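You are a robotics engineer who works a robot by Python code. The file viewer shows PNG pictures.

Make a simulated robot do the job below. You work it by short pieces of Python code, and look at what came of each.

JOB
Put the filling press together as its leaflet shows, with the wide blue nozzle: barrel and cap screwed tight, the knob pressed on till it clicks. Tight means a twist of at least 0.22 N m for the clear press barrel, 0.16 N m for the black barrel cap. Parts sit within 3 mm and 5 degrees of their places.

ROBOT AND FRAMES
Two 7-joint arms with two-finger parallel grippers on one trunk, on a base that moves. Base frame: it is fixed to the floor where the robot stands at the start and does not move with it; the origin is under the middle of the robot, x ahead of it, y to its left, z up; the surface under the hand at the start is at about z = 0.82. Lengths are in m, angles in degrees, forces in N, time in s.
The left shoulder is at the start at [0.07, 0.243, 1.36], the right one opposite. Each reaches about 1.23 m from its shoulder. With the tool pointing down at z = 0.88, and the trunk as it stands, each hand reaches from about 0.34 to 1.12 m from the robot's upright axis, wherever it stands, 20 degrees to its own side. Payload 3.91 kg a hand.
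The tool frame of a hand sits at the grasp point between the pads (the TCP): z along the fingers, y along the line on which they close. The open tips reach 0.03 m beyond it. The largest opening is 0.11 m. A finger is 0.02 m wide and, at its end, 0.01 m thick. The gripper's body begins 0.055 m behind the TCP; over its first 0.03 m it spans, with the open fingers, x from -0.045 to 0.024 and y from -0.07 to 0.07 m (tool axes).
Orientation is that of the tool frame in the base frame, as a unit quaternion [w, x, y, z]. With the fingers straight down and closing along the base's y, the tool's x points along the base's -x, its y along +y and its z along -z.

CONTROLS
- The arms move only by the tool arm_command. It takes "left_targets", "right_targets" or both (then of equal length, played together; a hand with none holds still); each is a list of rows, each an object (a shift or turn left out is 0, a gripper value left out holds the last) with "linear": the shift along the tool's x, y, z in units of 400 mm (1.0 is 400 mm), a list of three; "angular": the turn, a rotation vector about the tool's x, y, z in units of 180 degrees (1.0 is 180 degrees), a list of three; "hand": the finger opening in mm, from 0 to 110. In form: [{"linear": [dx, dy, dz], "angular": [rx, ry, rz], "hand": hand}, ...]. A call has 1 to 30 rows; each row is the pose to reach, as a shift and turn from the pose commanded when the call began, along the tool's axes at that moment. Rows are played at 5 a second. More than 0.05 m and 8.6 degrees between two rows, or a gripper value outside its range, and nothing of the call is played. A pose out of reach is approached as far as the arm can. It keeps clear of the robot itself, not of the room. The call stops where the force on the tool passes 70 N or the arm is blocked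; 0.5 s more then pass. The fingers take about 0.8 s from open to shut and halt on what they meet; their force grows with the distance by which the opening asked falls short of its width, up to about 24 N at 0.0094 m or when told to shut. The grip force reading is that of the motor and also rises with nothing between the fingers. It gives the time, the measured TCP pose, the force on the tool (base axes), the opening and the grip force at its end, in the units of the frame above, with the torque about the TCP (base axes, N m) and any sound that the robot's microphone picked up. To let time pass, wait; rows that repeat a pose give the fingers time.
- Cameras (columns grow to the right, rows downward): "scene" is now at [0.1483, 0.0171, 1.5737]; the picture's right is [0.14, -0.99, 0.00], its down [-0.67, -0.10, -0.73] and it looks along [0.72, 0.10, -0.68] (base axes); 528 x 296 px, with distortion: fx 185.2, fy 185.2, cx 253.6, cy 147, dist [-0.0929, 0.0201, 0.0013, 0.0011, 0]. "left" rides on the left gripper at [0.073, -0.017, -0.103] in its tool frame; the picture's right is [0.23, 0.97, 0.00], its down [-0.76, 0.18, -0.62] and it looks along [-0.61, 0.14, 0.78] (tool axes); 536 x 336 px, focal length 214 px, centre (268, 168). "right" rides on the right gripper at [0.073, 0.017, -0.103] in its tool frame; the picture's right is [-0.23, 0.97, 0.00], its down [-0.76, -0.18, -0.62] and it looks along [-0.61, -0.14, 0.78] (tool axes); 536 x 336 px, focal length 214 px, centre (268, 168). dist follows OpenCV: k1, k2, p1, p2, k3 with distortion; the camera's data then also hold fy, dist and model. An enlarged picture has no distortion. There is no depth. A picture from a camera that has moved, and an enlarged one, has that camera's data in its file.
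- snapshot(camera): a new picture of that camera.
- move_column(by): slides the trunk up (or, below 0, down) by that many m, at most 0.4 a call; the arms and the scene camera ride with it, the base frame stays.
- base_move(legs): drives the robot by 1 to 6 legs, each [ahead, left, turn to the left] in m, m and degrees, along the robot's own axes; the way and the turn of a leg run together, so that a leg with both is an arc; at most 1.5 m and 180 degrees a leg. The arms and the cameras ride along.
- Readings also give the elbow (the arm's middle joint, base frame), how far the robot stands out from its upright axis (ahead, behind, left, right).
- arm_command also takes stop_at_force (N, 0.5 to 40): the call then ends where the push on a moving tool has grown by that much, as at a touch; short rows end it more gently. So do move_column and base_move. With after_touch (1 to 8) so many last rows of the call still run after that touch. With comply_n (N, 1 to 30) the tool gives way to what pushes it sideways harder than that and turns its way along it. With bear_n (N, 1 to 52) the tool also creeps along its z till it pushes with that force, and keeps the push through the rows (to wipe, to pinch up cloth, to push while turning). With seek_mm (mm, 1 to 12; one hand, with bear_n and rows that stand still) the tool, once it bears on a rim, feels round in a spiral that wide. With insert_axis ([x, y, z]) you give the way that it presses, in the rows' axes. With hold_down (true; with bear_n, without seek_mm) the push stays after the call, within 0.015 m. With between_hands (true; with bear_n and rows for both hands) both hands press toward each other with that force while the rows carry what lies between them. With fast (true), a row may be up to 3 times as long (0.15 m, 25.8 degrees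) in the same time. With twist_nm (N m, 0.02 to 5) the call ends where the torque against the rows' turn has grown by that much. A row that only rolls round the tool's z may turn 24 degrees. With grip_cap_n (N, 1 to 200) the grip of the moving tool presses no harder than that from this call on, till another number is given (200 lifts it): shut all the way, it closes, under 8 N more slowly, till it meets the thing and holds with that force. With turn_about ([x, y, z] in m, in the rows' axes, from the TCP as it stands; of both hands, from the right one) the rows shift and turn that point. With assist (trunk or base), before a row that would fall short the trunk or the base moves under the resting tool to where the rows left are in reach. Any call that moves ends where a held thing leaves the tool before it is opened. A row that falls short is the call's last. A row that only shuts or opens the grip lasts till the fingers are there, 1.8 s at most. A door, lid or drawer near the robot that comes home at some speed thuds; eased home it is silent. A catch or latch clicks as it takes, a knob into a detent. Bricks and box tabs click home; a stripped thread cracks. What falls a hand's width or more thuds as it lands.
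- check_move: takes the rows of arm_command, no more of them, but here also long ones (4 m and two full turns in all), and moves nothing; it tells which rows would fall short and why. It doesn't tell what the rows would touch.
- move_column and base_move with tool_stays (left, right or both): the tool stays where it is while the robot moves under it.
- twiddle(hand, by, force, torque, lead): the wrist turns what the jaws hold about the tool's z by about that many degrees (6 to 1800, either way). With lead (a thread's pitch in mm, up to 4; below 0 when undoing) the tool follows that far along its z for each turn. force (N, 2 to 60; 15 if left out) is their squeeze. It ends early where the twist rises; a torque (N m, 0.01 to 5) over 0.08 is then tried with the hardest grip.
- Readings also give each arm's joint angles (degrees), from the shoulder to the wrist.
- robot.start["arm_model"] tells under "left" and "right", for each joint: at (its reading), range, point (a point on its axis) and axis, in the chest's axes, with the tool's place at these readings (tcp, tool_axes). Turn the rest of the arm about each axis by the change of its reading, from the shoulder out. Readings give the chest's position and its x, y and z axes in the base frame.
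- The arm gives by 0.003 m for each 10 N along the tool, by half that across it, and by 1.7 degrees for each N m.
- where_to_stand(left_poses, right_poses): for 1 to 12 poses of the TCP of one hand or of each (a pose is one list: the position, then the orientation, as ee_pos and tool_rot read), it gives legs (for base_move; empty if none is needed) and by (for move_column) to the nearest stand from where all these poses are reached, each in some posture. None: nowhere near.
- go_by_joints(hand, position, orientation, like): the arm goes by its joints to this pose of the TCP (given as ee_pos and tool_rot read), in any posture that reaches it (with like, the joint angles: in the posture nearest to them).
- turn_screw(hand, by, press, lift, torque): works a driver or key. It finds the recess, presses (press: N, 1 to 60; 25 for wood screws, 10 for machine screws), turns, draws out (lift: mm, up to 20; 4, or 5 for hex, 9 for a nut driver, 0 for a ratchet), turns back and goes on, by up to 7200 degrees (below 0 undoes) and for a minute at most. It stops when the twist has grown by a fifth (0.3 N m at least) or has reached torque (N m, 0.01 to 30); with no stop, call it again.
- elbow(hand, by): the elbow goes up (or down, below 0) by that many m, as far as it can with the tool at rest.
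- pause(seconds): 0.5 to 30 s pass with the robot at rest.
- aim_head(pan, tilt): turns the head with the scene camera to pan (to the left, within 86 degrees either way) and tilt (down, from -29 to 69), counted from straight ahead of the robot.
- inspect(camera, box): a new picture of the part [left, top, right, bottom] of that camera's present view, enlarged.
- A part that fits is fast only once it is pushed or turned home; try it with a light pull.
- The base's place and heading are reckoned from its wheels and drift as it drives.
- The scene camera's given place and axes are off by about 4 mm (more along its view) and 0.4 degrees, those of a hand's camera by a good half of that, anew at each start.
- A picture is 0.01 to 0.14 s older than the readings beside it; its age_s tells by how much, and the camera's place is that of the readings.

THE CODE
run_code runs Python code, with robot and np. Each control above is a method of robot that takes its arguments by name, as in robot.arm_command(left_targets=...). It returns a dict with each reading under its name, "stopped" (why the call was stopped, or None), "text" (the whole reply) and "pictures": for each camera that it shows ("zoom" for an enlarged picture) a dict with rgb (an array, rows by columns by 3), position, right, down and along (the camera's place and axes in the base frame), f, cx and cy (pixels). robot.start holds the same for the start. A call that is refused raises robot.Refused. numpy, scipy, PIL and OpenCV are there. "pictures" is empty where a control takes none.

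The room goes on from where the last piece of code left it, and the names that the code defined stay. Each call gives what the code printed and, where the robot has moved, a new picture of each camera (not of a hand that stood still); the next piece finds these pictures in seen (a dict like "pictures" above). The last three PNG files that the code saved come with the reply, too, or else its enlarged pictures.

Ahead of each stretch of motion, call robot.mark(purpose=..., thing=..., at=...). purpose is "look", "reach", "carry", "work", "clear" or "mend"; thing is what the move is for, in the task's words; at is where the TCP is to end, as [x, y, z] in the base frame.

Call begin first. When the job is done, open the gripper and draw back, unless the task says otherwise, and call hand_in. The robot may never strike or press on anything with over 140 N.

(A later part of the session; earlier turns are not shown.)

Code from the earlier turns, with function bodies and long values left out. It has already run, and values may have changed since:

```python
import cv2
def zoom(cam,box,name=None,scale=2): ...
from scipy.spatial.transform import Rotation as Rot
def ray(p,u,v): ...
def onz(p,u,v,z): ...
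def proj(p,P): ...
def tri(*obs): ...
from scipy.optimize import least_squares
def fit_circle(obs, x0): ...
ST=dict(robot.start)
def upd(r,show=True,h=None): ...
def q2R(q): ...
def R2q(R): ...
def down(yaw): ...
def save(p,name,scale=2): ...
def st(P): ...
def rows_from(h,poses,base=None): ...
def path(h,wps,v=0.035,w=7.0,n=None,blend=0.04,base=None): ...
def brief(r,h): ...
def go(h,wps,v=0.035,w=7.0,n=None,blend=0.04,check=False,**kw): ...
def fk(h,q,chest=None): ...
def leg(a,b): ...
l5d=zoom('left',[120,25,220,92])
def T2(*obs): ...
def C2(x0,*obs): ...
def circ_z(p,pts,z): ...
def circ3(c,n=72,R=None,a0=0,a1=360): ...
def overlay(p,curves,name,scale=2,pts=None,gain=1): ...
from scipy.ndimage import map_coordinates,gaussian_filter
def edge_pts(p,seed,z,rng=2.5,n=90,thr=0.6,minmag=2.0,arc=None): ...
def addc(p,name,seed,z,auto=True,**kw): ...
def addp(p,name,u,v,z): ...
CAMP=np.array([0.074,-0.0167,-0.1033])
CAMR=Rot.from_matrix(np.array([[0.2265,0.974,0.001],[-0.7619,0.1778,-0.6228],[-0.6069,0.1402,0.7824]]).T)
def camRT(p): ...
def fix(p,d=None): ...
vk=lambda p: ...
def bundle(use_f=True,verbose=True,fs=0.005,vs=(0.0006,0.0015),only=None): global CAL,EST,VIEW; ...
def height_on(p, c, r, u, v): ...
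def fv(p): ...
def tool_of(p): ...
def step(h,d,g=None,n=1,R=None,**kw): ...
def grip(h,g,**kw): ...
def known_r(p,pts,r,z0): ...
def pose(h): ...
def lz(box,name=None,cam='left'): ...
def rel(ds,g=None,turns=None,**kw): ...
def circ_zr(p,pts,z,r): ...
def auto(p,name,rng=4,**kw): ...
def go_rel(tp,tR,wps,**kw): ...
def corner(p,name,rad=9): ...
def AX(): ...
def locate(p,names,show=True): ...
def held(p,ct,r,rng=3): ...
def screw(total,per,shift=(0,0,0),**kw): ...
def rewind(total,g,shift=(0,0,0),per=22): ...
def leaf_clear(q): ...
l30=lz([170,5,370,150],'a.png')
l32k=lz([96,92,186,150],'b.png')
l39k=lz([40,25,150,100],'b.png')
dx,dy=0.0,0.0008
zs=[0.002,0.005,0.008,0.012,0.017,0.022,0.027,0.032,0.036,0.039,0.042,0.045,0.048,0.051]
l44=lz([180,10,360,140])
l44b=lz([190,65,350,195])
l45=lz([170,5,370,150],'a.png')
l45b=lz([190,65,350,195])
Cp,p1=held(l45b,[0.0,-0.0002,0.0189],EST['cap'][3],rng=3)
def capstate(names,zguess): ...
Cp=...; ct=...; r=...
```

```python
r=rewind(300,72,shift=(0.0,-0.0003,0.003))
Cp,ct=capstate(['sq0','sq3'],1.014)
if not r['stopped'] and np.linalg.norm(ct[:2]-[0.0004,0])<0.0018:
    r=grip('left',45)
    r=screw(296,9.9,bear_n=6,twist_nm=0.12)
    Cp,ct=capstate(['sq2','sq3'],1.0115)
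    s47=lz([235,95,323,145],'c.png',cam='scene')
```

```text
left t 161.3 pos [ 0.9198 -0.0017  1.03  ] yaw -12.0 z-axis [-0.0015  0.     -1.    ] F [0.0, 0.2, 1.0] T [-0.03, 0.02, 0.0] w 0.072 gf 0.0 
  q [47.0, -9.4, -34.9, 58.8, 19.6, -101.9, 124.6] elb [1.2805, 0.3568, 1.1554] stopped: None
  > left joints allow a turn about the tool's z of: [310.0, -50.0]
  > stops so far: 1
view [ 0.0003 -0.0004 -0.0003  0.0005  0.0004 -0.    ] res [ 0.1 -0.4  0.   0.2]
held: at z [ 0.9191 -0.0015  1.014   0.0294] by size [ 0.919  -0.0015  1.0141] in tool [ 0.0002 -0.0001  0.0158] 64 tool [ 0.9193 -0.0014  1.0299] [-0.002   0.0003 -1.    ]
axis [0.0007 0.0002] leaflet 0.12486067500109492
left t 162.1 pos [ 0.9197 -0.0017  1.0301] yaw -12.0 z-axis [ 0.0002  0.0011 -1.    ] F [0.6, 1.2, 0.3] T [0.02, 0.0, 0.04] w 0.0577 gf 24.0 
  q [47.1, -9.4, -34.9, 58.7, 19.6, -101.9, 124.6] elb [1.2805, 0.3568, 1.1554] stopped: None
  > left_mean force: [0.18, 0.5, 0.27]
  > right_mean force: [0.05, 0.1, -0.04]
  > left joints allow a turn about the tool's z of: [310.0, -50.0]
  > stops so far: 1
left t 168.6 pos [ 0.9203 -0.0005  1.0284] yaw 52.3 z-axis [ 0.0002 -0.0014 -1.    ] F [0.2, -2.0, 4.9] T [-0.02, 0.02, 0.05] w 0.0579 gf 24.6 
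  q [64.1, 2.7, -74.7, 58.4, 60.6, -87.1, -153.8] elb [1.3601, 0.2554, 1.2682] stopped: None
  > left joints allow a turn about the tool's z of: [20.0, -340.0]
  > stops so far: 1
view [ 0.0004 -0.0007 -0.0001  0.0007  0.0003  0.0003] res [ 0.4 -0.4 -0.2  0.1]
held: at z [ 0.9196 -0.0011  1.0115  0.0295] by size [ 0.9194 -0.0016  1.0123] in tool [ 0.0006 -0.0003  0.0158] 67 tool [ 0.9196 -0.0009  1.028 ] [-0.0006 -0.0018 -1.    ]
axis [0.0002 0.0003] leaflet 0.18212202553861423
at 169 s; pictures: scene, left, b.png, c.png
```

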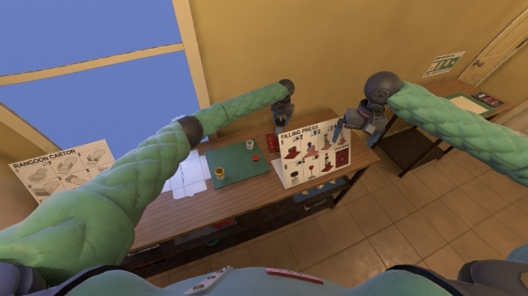

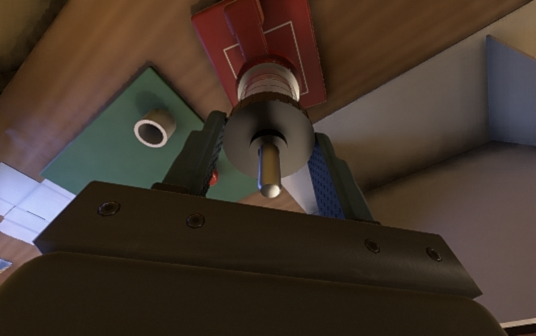

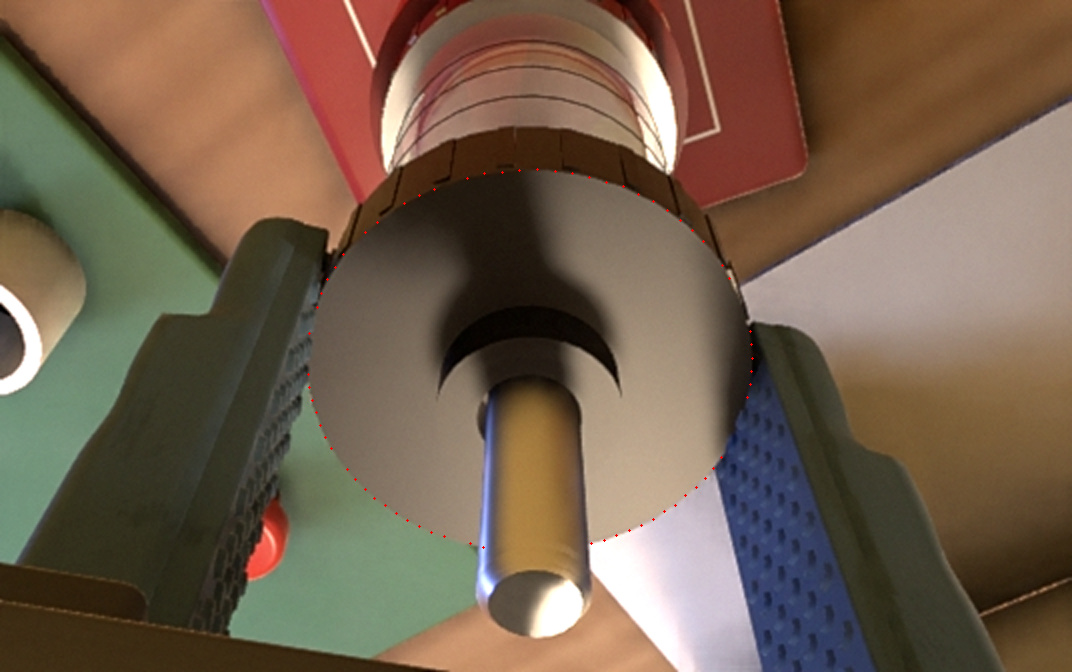

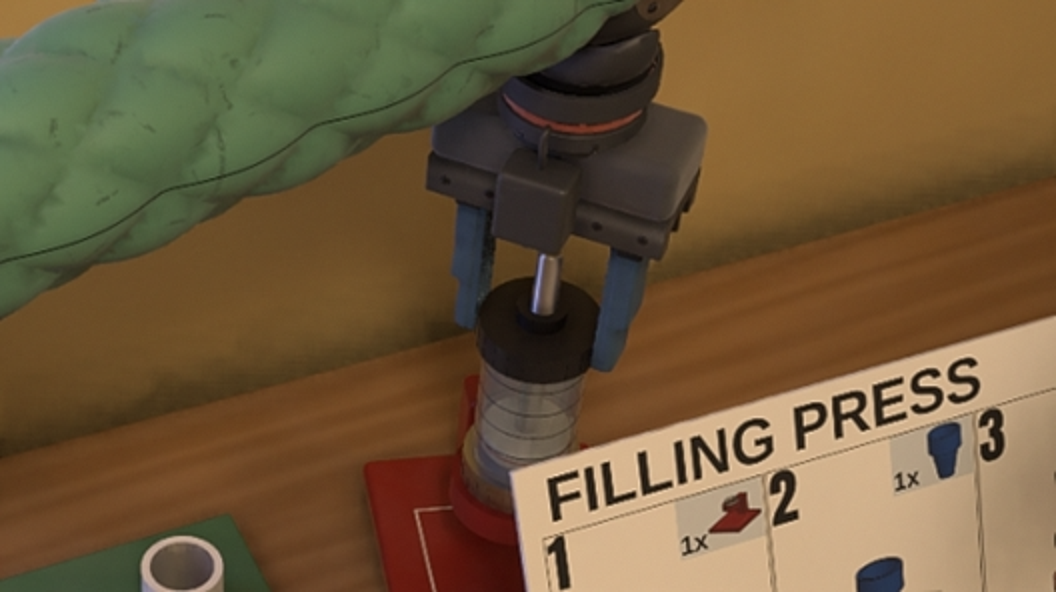

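```python
r=rewind(220,72,shift=(0.0,-0.0002,0.002))
Cp,ct=capstate(['sq0','sq1'],1.012)
if not r['stopped'] and np.linalg.norm(ct[:2]-[0.0004,0])<0.0018:
    r=grip('left',45)
    r=screw(210,7,bear_n=6,twist_nm=0.12)
    l48=lz([170,5,370,190],'a.png');print([ (n,proj(fv(l48),EST[n])[0]*2) for n in('sq0','sq1','sq2','sq3')])
    s48=lz([235,95,323,145],'c.png',cam='scene')
```

```text
left t 172.2 pos [ 0.9189 -0.0014  1.0266] yaw -87.6 z-axis [-0.     -0.0021 -1.    ] F [-0.3, -0.9, -0.5] T [0.02, 0.0, 0.01] w 0.0717 gf 0.0 
  q [49.6, -6.0, -42.6, 58.7, 28.1, -99.8, 53.3] elb [1.3028, 0.3361, 1.1679] stopped: None
  > left joints allow a turn about the tool's z of: [240.0, -110.0]
  > stops so far: 1
view [ 0.0003  0.0003  0.     -0.0003  0.0003  0.0002] res [-0.1 -0.   0.2  0.1]
held: at z [ 0.9192 -0.0004  1.012   0.0292] by size [ 0.9193 -0.0007  1.0114] in tool [ 0.0009 -0.      0.0153] 59 tool [ 0.9193 -0.0016  1.0267] [ 0.0004 -0.0023 -1.    ]
axis [ 0.0004 -0.0005] leaflet 0.1347416980818363
left t 173.0 pos [ 0.919  -0.0019  1.0265] yaw -87.6 z-axis [ 0.002  -0.0014 -1.    ] F [1.2, 1.2, -0.4] T [-0.03, -0.02, 0.02] w 0.0581 gf 23.8 
  q [49.7, -6.1, -42.6, 58.5, 28.1, -99.9, 53.2] elb [1.3014, 0.3361, 1.1664] stopped: None
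  > left_mean force: [0.39, 0.44, 0.3]
  > right_mean force: [0.11, 0.09, -0.03]
  > left joints allow a turn about the tool's z of: [240.0, -110.0]
  > stops so far: 1
left t 177.2 pos [ 0.9179 -0.0003  1.0261] yaw 153.3 z-axis [ 0.0007 -0.0026 -1.    ] F [0.9, 0.3, 1.7] T [-0.06, 0.03, -0.12] w 0.0581 gf 24.6 
  q [57.0, -0.1, -60.2, 58.6, 46.5, -93.7, -57.6] elb [1.3436, 0.2877, 1.2147] stopped: stopped in row 19 (left hand): the torque grew by the amount asked; the commanded pose is now the measured one
  > left joints allow a turn about the tool's z of: [120.0, -220.0]
  > stops so far: 1
  > stopped in row 19 (left hand): the torque grew by the amount asked; the commanded pose is now the measured one
[('sq0', array([440.591 , 371.3974])), ('sq1', array([382.5045, 124.2896])), ('sq2', array([643.2076,  76.4205])), ('sq3', array([657.3603, 338.1537]))]
at 177 s; pictures: scene, left, b.png, a.png, c.png
```

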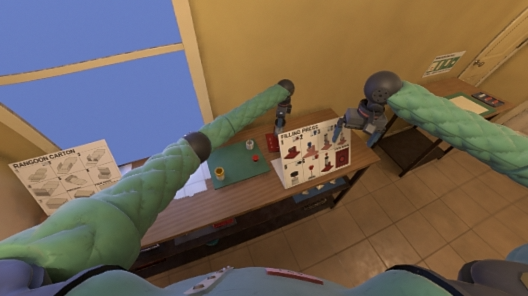

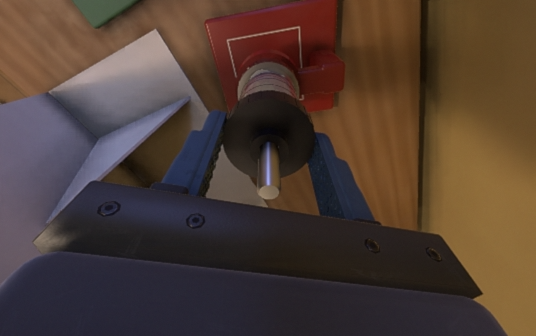

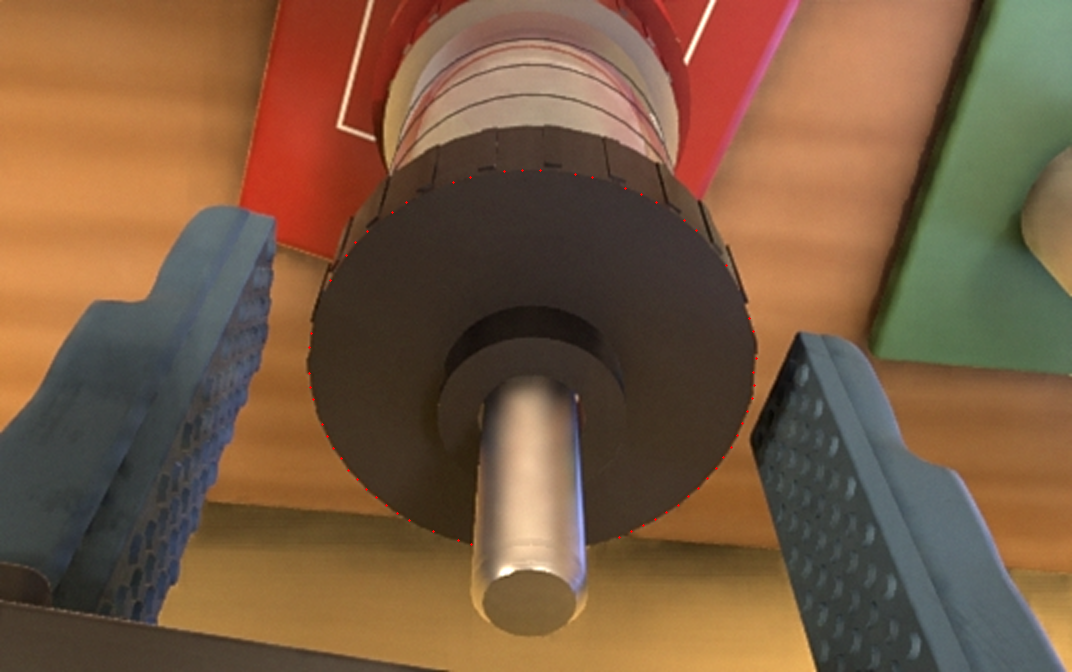

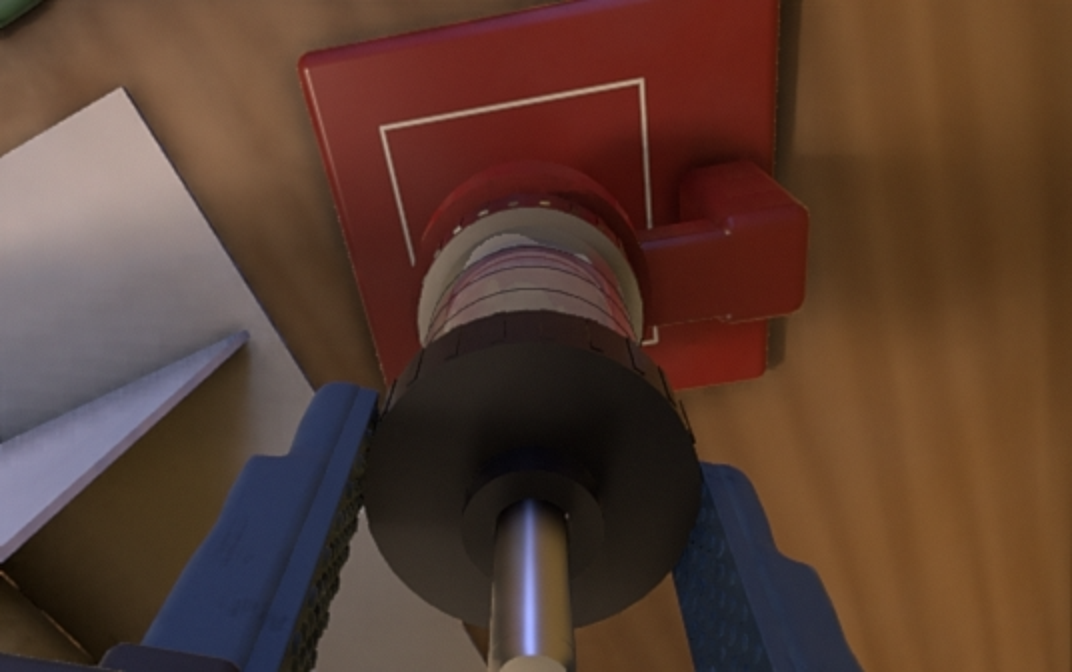

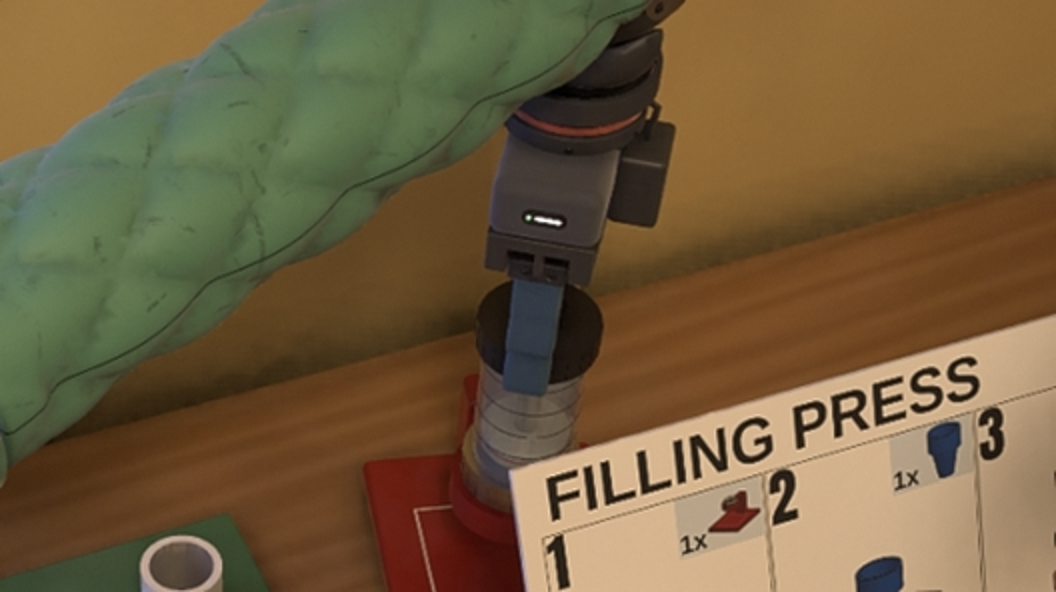

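```python
r=screw(8,1.6,bear_n=6,twist_nm=0.55)
l49=lz([170,5,370,190],'a.png');U=locate(l49,['sq1','sq2'])
```

```text
left t 178.5 pos [0.9186 0.0004 1.0254] yaw 146.2 z-axis [-0.0003 -0.0044 -1.    ] F [-0.3, -0.9, 6.0] T [0.0, 0.03, 0.25] w 0.0581 gf 24.2 
  q [57.5, 0.0, -61.2, 58.5, 47.3, -93.0, -64.4] elb [1.3451, 0.2864, 1.2179] stopped: None
  > left joints allow a turn about the tool's z of: [110.0, -230.0]
  > stops so far: 1
view [ 0.0008 -0.0003 -0.0003  0.0004  0.0008  0.0003] res [ 0.1  0.2  0.3 -0.3]
at 178 s; pictures: scene, left, a.png
```

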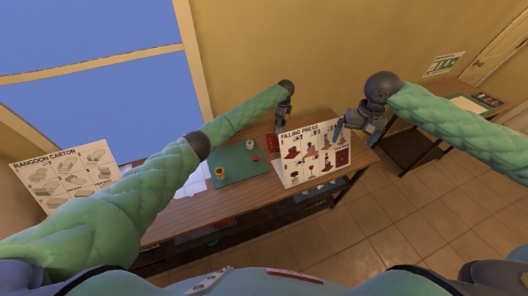

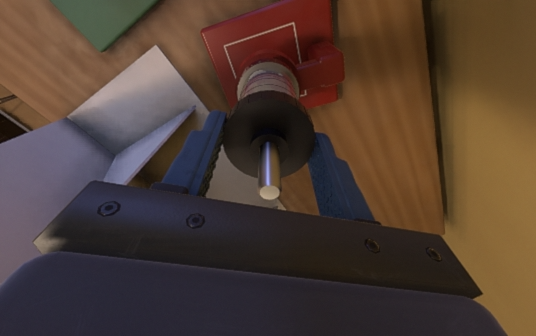

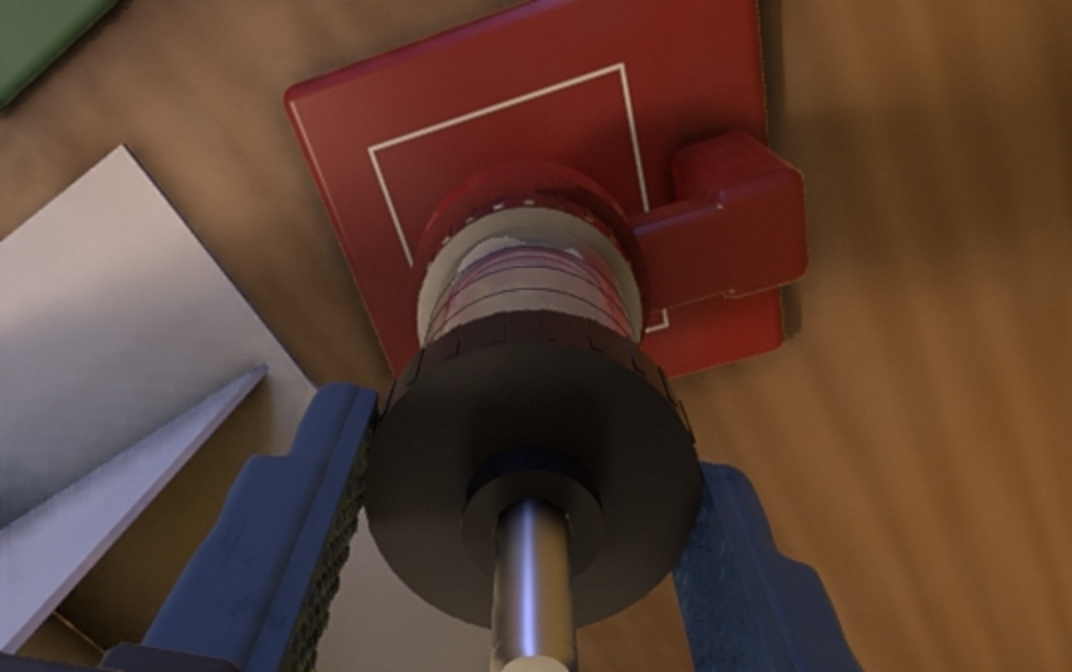

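```python
r=screw(3,1.0,bear_n=6,twist_nm=0.3)
def ang(p,pts,z): 
    return [round(float(np.degrees(np.arctan2(*(onz(fv(p),u/2,v/2,z)[:2]-AX())[::-1]))),1) for u,v in pts]
print('ribs then',ang(l30,[(502,307),(548,305),(592,316)],0.9207),'now',ang(l49,[(470,219),(498,207),(529,202)],0.9207))
Cp,ct=capstate(['sq1','sq2'],1.0105)
# knob: fit an upright profile to its outlines in earlier pictures
KO=[(fv(l32k),[(328,315),(345,255),(410,195),(500,167),(746,385),(715,460),(660,513),(580,533),(490,513),(400,455),(345,385)]),
    (fv(l39k),[(188,220),(207,140),(280,76),(430,51),(530,72),(812,460),(765,540),(670,596),(590,607),(470,578),(330,492),(230,365)]),
    (fv(l5d),[(164,495),(185,447),(245,426),(363,535),(340,592),(285,615),(220,592),(178,545)])]
def sil_res(p,pts,c,r,z0,z1,b=0.003):
    P=np.r_[circ3([c[0],c[1],z0,r],120),circ3([c[0],c[1],z1-b,r],120),circ3([c[0],c[1],z1-b*0.3,r-b*0.3],120),circ3([c[0],c[1],z1,r-b],120)]
    from scipy.spatial import ConvexHull
    H=ConvexHull(proj(p,P)).equations;return (np.array(pts)/2@H[:,:2].T+H[:,2]).max(1)
s=least_squares(lambda x:np.concatenate([sil_res(p,pts,x[:2],x[2],x[3],x[4]) for p,pts in KO]),[1.08,0.103,0.019,0.848,0.86],x_scale=1e-3,diff_step=1e-5)
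KN=s.x;print('knob',KN,np.abs(s.fun).max())
print('stem',circ_z(fv(l32k),[(555,170),(600,162),(680,195),(735,260),(747,305)],0.8342),circ_z(fv(l39k),[(640,119),(720,155),(790,230),(828,310),(832,365)],0.8342))
```

```text
left t 179.3 pos [0.9193 0.0001 1.0265] yaw 143.2 z-axis [-0.0021 -0.0063 -1.    ] F [0.6, 0.2, 4.7] T [0.05, 0.01, 0.27] w 0.0581 gf 23.7 
  q [57.6, 0.2, -61.6, 58.5, 47.7, -92.8, -67.2] elb [1.3472, 0.2891, 1.2194] stopped: None
  > left joints allow a turn about the tool's z of: [110.0, -230.0]
  > stops so far: 1
ribs then [9.4, -4.8, -18.8] now [8.3, -5.6, -19.8]
view [ 0.0005 -0.0001  0.0001 -0.      0.0007  0.0001] res [ 0.5  0.3 -0.2 -0.3]
held: at z [ 0.9201 -0.0011  1.0105  0.0295] by size [ 0.9203 -0.0012  1.011 ] in tool [ 0.0015 -0.0003  0.0153] 59 tool [ 0.919  -0.0004  1.0263] [-0.0024 -0.0068 -1.    ]
axis [-0.0006 -0.0001] leaflet 0.16108735947681968
knob [1.081  0.1018 0.019  0.8484 0.8599] 2.4687957967578313
stem [1.0819 0.1012 0.8342 0.0126] [1.0817 0.1032 0.8342 0.0127]
at 179 s; pictures: scene, left, b.png
```

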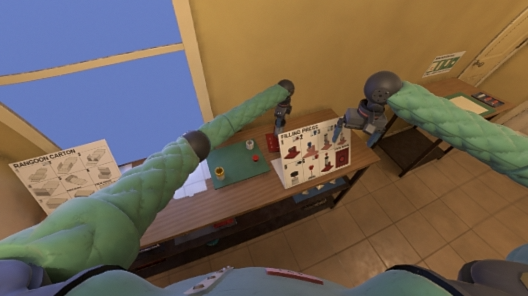

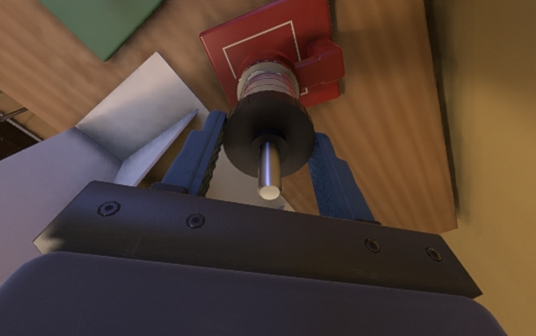

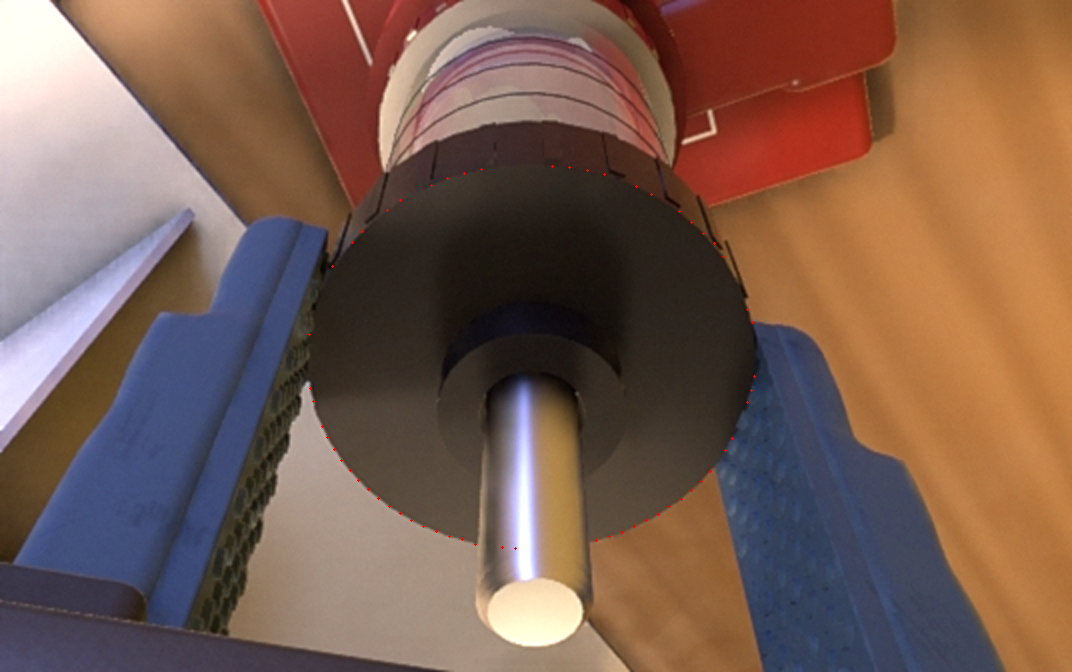

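```python
robot.mark(purpose='clear',thing='black barrel cap',at=[0.92,-0.001,1.11])
r=grip('left',74)
l50=lz([190,5,350,205],'b.png');U=locate(l50,['sq1','sq2'])
robot.mark(purpose='reach',thing='knob',at=[1.0813,0.102,0.873])
p,R=pose('left')
r=go('left',[([p[0],p[1],1.125],down(148),74),([1.09,0.01,1.11],down(175),74),([1.105,0.06,0.97],down(-172),56),([1.0813,0.102,0.915],down(-170),56)],v=0.032,blend=0.04)
l51=lz([200,60,340,155],'a.png');print(leaf_clear(ST['left_joint angles']))
```

```text
left t 180.2 pos [0.9186 0.0013 1.0258] yaw 143.3 z-axis [-0.0009 -0.0063 -1.    ] F [0.4, 0.6, -0.2] T [-0.02, 0.01, 0.01] w 0.0741 gf 0.0 
  q [57.6, 0.3, -61.6, 58.9, 47.7, -93.0, -67.0] elb [1.3472, 0.2891, 1.2194] stopped: None
  > left_mean force: [0.21, -0.5, 0.12]
  > right_mean force: [0.42, -0.42, 0.09]
  > left joints allow a turn about the tool's z of: [110.0, -230.0]
  > stops so far: 1
view [ 0.0005 -0.0004 -0.0003  0.0005  0.0004  0.0003] res [-0.  -0.1  0.3 -0.1]
left t 185.0 pos [1.0839 0.0979 0.9144] yaw -170.9 z-axis [ 0.0038  0.0002 -1.    ] F [-0.5, -0.5, -0.1] T [0.03, -0.01, 0.02] w 0.0565 gf 0.1 
  q [38.2, 15.1, -54.4, 82.9, 38.4, -95.5, -21.3] elb [1.5082, 0.378, 1.091] stopped: None
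  > left joints allow a turn about the tool's z of: [160.0, -170.0]
  > stops so far: 1
(np.float64(0.11268971492966919), array([1.0821, 0.1058, 0.9242]))
at 185 s; pictures: scene, left, b.png, a.png
```

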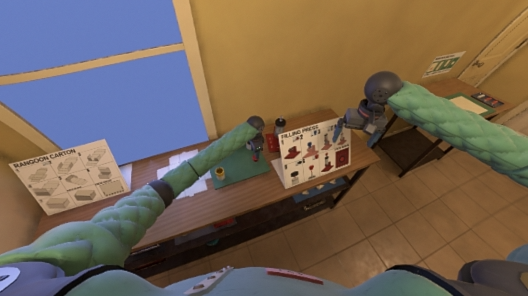

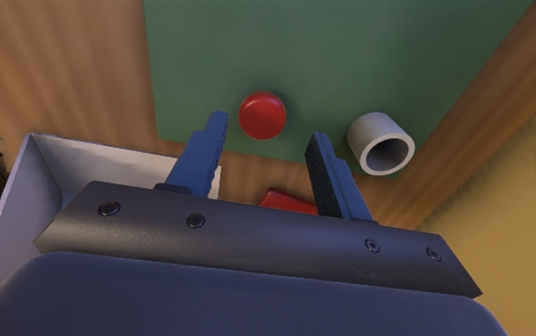

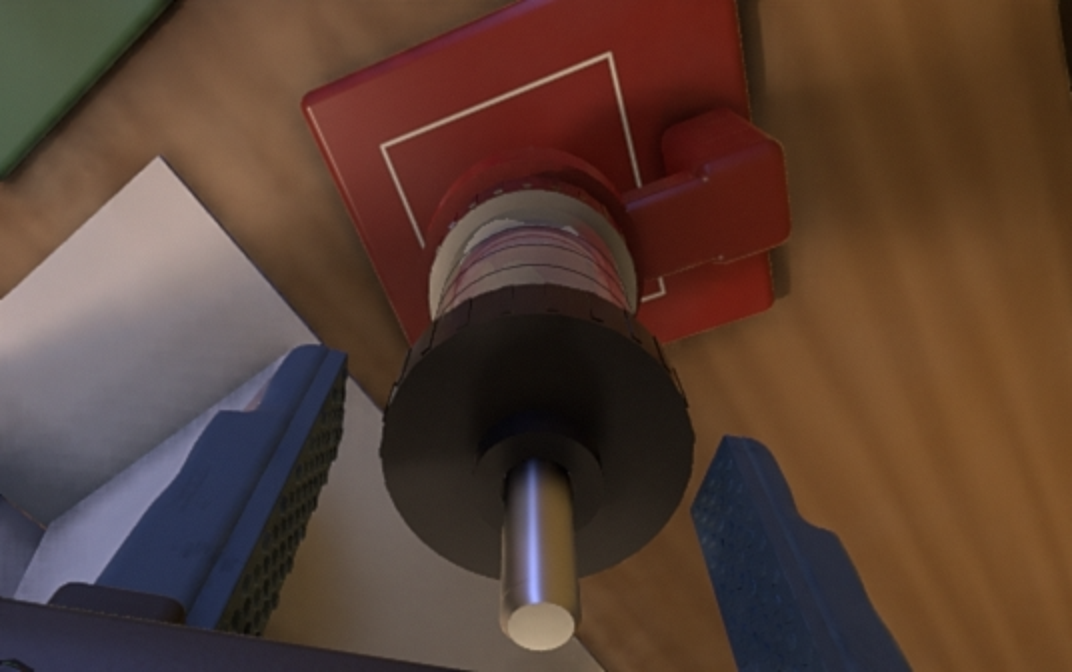

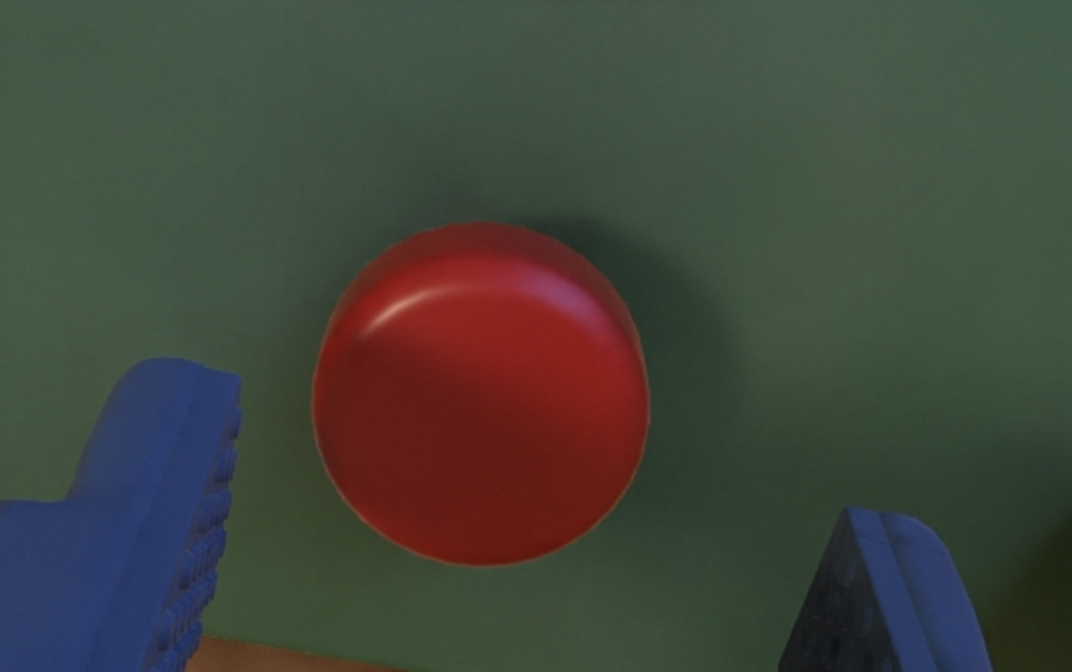

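```python
def red_outline(p,seed,n=60):
    im=p['rgb'].astype(float);big=cv2.resize(im,None,fx=2,fy=2,interpolation=cv2.INTER_CUBIC)
    m=(big[...,0]>big[...,1]*1.25).astype(np.uint8);k,lab=cv2.connectedComponents(m)
    m=(lab==lab[int(seed[1]),int(seed[0])]).astype(np.uint8)
    c=max(cv2.findContours(m,cv2.RETR_EXTERNAL,cv2.CHAIN_APPROX_NONE)[0],key=len)[:,0]+0.5
    return c[np.linspace(0,len(c)-1,n).astype(int)]
o51=red_outline(l51,(480,430));KO.append((fv(l51),o51[::4]))
def resK(x):
    r=[sil_res(p,pts,x[:2]+x[5+2*i:7+2*i],x[2],x[3],x[4])/0.6 for i,(p,pts) in enumerate(KO)];return np.concatenate(r+[x[5:]/0.0008])
s=least_squares(resK,np.r_[KN,np.zeros(2*len(KO))],x_scale=1e-3);KN=s.x[:5];print(s.x,np.abs(s.fun).max())
c=KN[:2]+s.x[-2:];tp,tR=tool_of(l51);print(c,tp)
r=go_rel(tp,tR,[([c[0],c[1],0.897],down(-170),52),([c[0],c[1],0.873],down(-170),52)],v=0.016,blend=0.01)
l52=lz([200,80,340,175],'a.png');tp,tR=tool_of(l52);o52=red_outline(l52,(535,400))
def knob_fit(p,pts,z1):
    h=KN[4]-KN[3];tp,tR=tool_of(p)
    s=least_squares(lambda x:np.r_[sil_res(fv(p),pts,x[:2],KN[2],x[2]-h,x[2])/0.6,(x[2]-z1)/0.0007],[tp[0],tp[1],z1],x_scale=1e-3,loss='cauchy')
    print('knob top',s.x,'in tool',tR.inv().apply(s.x-tp),'median res',np.median(np.abs(s.fun)));return s.x,tR.inv().apply(s.x-tp)
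K,kt=knob_fit(l52,o52,KN[4]);print(tp,tR.apply([0,0,1]))
print('rod top',circ_z(fv(l50),[(508,626),(519,608),(541,602),(564,608),(575,626),(564,644),(541,651),(519,644)],1.0512))
```

```text
[ 1.0809  0.102   0.019   0.8487  0.8601 -0.0002 -0.0004  0.0003  0.
 -0.0004  0.0001  0.0003  0.0003] 1.5398696778269994
[1.0812 0.1023] [1.0839 0.0979 0.9144]
left t 186.3 pos [1.0806 0.1024 0.8717] yaw -169.8 z-axis [-0.0006  0.0049 -1.    ] F [-0.3, -0.3, 0.2] T [0.02, 0.0, -0.02] w 0.052 gf 0.1 
  q [36.7, 14.2, -55.0, 79.6, 37.2, -91.9, -21.4] elb [1.5013, 0.3874, 1.0818] stopped: None
  > left joints allow a turn about the tool's z of: [160.0, -160.0]
  > stops so far: 1
knob top [1.0802 0.1023 0.8597] in tool [-0.0004  0.0001  0.012 ] median res 0.7361162027048825
[1.0806 0.1024 0.8717] [-0.0006  0.0049 -1.    ]
rod top [ 0.9185 -0.0004  1.0512  0.0049]
at 186 s; pictures: scene, left, a.png
```

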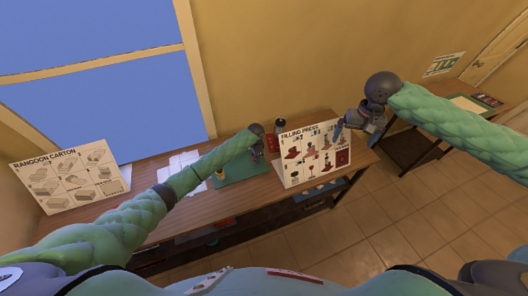

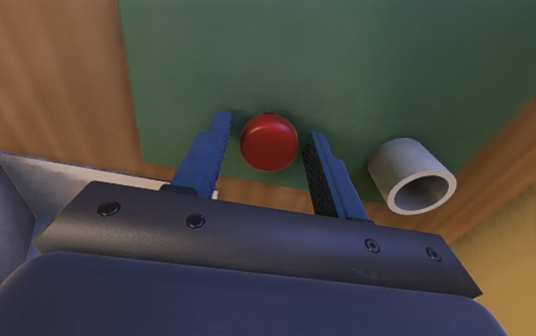

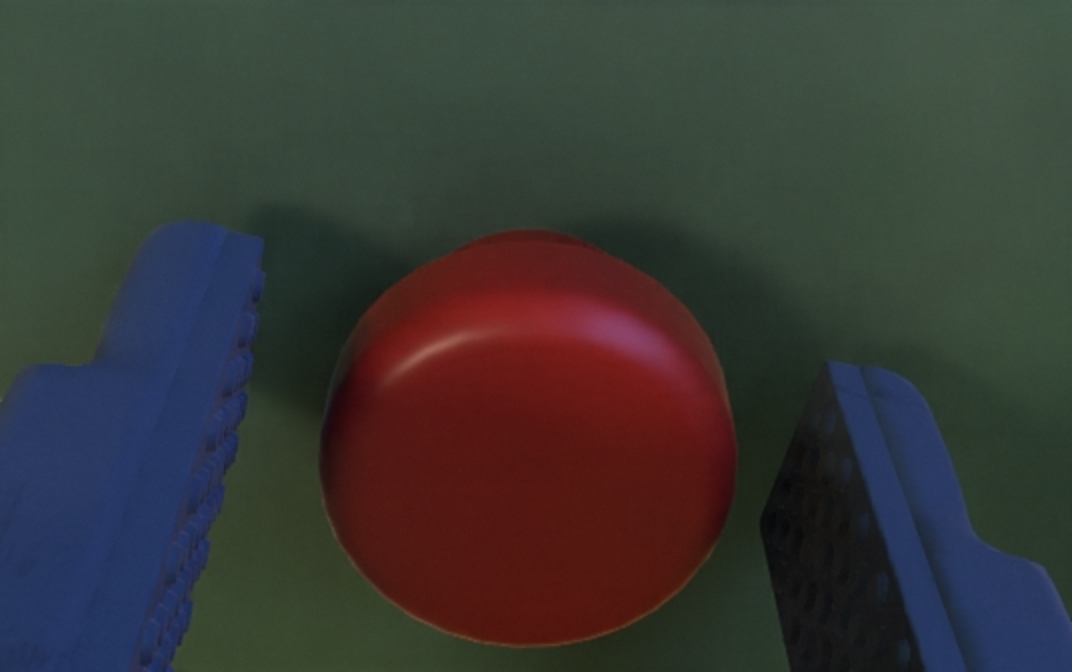

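```python
r=grip('left',24)
if 0.034<ST['left_width']<0.041:
    robot.mark(purpose='carry',thing='knob',at=[0.9194,-0.001,1.089])
    p,R=pose('left')
    r=go('left',[([p[0],p[1],0.915],down(-170)),([1.105,0.055,0.99],down(-168)),([1.085,0.01,1.14],down(-158)),([0.919,0.001,1.135],down(-140))],v=0.032,blend=0.045)
    l53=lz([190,10,350,180],'a.png');l53b=lz([200,10,340,110],'b.png');s53=lz([235,90,323,140],'c.png',cam='scene')
```

```text
left t 187.1 pos [1.0806 0.1023 0.8712] yaw -169.8 z-axis [ 0.0005  0.0052 -1.    ] F [0.6, 0.1, 0.7] T [0.02, 0.01, 0.02] w 0.0363 gf 23.9 
  q [36.7, 14.2, -55.0, 79.5, 37.1, -91.9, -21.4] elb [1.5013, 0.3874, 1.0818] stopped: None
  > left_mean force: [-0.13, 0.16, -0.07]
  > right_mean force: [-0.04, -0.17, 0.26]
  > left joints allow a turn about the tool's z of: [160.0, -160.0]
  > stops so far: 1
left t 191.5 pos [ 0.9199 -0.0003  1.1363] yaw -140.2 z-axis [ 0.0005 -0.0002 -1.    ] F [-0.4, -0.4, -0.1] T [0.01, -0.02, 0.0] w 0.0363 gf 24.0 
  q [60.2, 0.4, -55.6, 65.4, 47.5, -103.2, 11.0] elb [1.3446, 0.2699, 1.2458] stopped: None
  > left joints allow a turn about the tool's z of: [190.0, -180.0]
  > stops so far: 1
at 192 s; pictures: scene, left, a.png, b.png, c.png
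```

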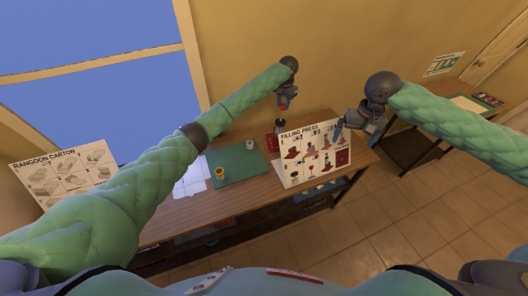

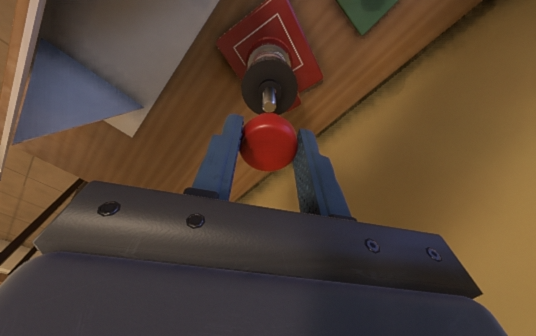

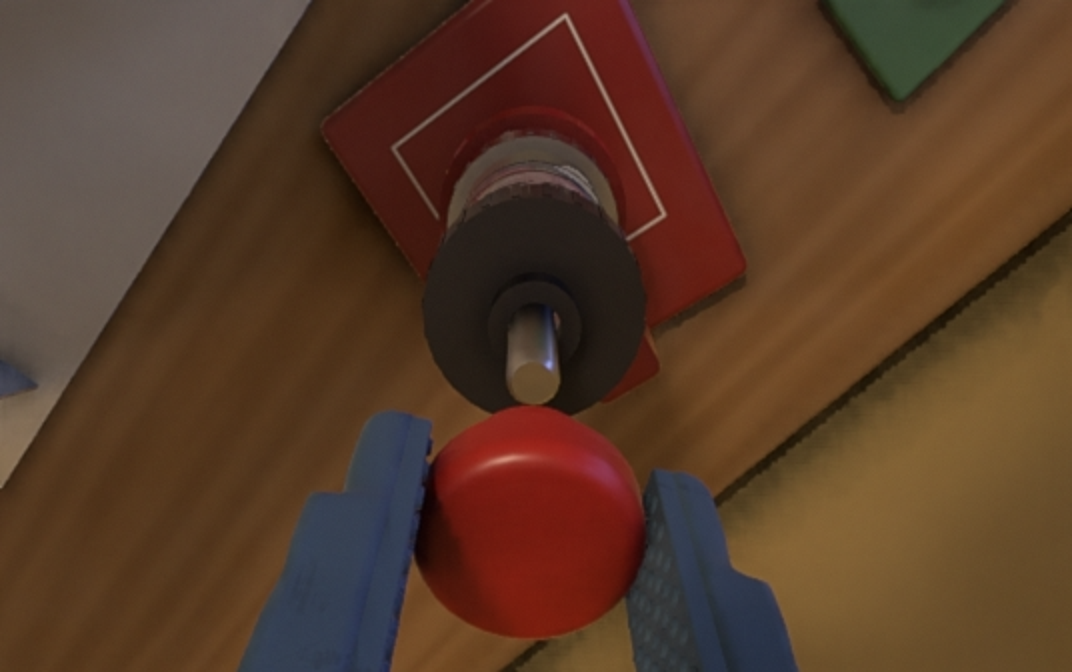

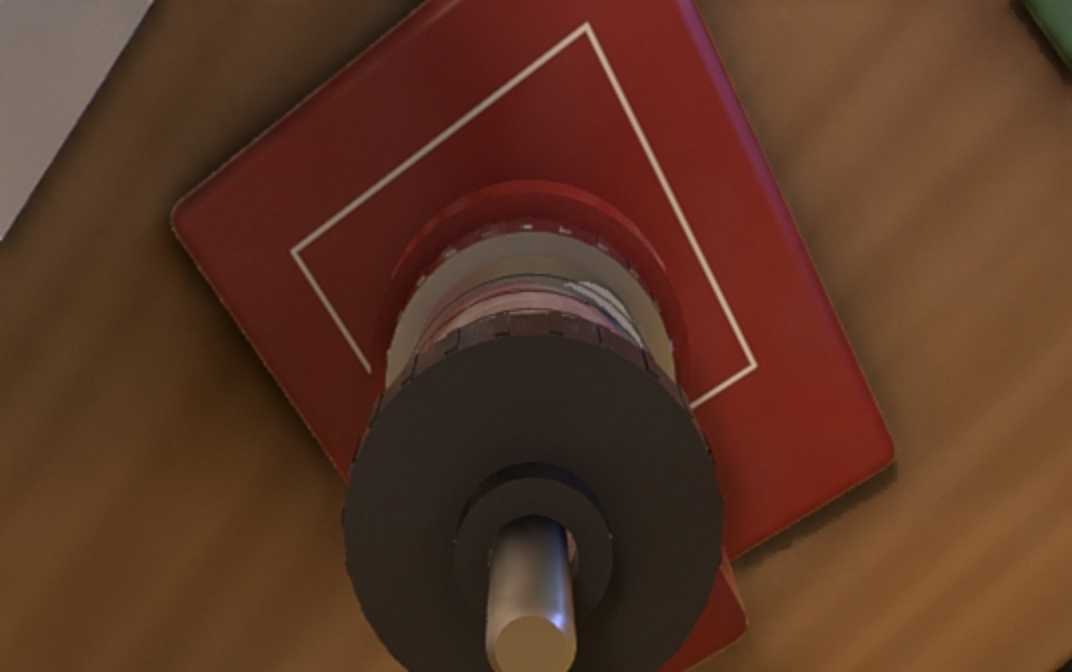

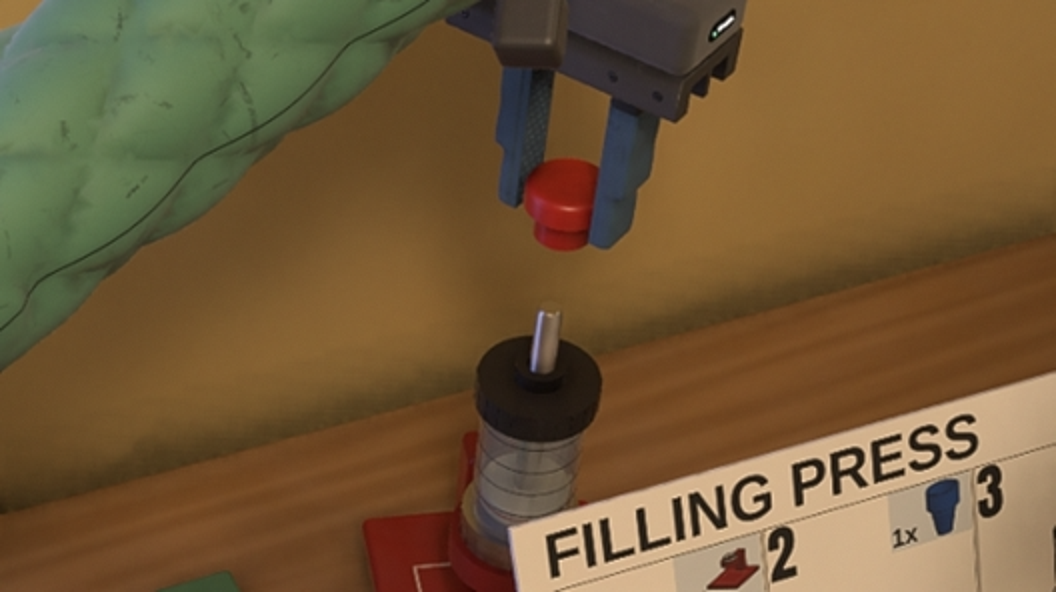

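```python
l54=lz([200,10,340,110]);U=locate(l54,['sq0','sq1','sq2']);l54b=lz([200,80,340,175]);q=fv(l54b);tp,tR=tool_of(l54b)
c=circ_z(fv(l53),[(512,383),(533,362),(554,383),(533,404)],1.0512)
pts,c=edge_pts(q,c,1.0512,rng=2);print('rod',c,len(pts))
c50=circ_z(fv(l50),[(508,626),(519,608),(541,602),(564,608),(575,626),(564,644),(541,651),(519,644)],1.0512)
RT,e=tri((q,*proj(q,c[:3])[0]),(fv(l50),*proj(fv(l50),c50[:3])[0]));print('rod top',RT,e)
Kp=tp+tR.apply([-0.0004,-0.0002,0.012])
overlay(q,[circ3([*(tp+tR.apply([-0.0004,-0.0002,z])),r_],R=tR) for z,r_ in((0.0129,0.0181),(0.015,0.019),(0.0234,0.019),(0.0376,0.0127))],'a.png',pts=pts)
print(tp,tR.apply([0,0,1]),Kp)
```

```text
view [-0.0003 -0.0006 -0.0004  0.0011 -0.0005 -0.0001] res [-0.2 -0.3  0.1 -0.1 -0.1  0. ]
rod [ 0.919  -0.0018  1.0512  0.005 ] 47
rod top [ 0.9195 -0.0011  1.0526] [0.0003, 0.0003]
[0.9201 0.0006 1.1362] [ 0.0008  0.0009 -1.    ] [0.9196 0.0005 1.1242]
at 192 s; pictures: a.png
```

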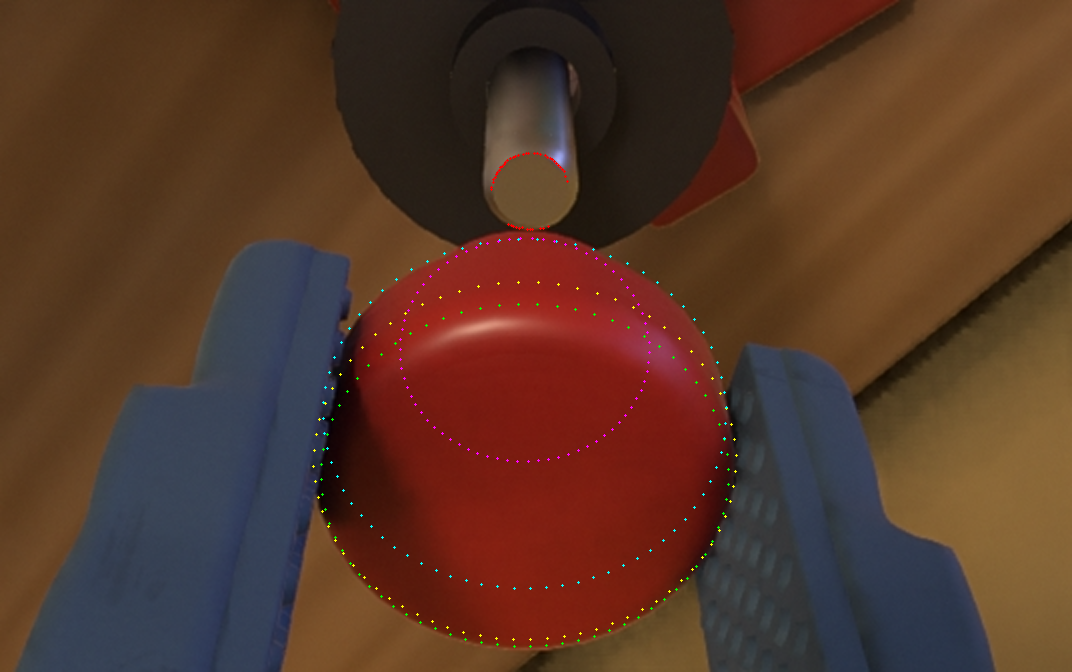

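```python
from scipy.spatial import ConvexHull
def tool_cam(p):
    q=dict(p);q['position']=CAMP;q['right'],q['down'],q['along']=CAMR.as_matrix().T;return fix(q,CAL['left'])
def knob_curves(x,sh):
    R=Rot.from_rotvec([x[3],x[4],0]);r,h,b,rs,H=sh
    def C(z,rr): return circ3([*(np.array(x[:3])+R.apply([0,0,z])),rr],90,R=R)
    return [C(h,r),C(b,r),C(0.3*b,r-0.3*b),C(0,r-b)],[C(h,rs),C(H,rs)]
def knob_res(p,pts,x,sh):
    q=tool_cam(p);d=[]
    for cs in knob_curves(x,sh):
        Hh=ConvexHull(proj(q,np.concatenate(cs))).equations;d.append((pts/2@Hh[:,:2].T+Hh[:,2]).max(1))
    return np.minimum(*d)
def outline2(p,seed):
    im=gaussian_filter(p['rgb'].astype(float),(0.6,0.6,0));f=im[...,0]-im[...,1]*1.3;out=[]
    for a in np.radians(np.arange(0,360,4)):
        if abs(np.cos(a))>0.9: continue
        d=np.array([np.cos(a),np.sin(a)]);ss=np.arange(92,116,0.1);Q=np.array(seed)/2+ss[:,None]*d
        pr=map_coordinates(f,[Q[:,1]-.5,Q[:,0]-.5],order=1);g=pr[:-14]-pr[14:];out.append(Q[g.argmax()+7]*2)
    return np.array(out)
oa=outline2(l52,(528,440));ob=outline2(l54b,(526,445))
Ra=tool_of(l52)[1];va=Ra.inv().apply([0,0,-1]);ta=[-va[1],va[0]]
def res(z):
    sh=[0.019,z[0],z[1],z[2],0.0259];xa=np.r_[z[3:6],ta];xb=np.r_[z[6:9],0,z[9]]
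    return np.r_[knob_res(l52,oa,xa,sh)/0.5,knob_res(l54b,ob,xb,sh)/0.5,(z[0]-0.0114)/0.0005,(z[1]-0.003)/0.0005,(z[2]-0.0127)/0.0003,(z[5]-0.012)/0.0005,(z[8]-z[5]+0.0003)/0.0004]
s=least_squares(res,[0.0114,0.003,0.0127,-0.0004,0,0.012,-0.0008,0,0.012,0.0],x_scale=[1e-3]*9+[0.02],loss='cauchy');z=s.x;print(z,np.median(np.abs(s.fun)),'lean deg',np.degrees(z[9]))
SH=[0.019,z[0],z[1],z[2],0.0259];XB=np.r_[z[6:9],0,z[9]]
a,b=knob_curves(np.r_[z[3:6],ta],SH);overlay(tool_cam(l52),[a[0],a[2],b[1]],'a.png',pts=oa/2,gain=1.5)
a,b=knob_curves(XB,SH);overlay(tool_cam(l54b),[a[0],a[2],b[1]],'b.png',pts=ob/2,gain=1.5)
l54c=lz([223,105,313,161]);overlay(l54c,[],'c.png',gain=1.6)
```

```text
[ 0.0111  0.0028  0.0135 -0.0005  0.      0.0124 -0.0007 -0.0003  0.0121
  0.0077] 0.37474065816144275 lean deg 0.4428250002008913
at 192 s; pictures: a.png, b.png, c.png
```

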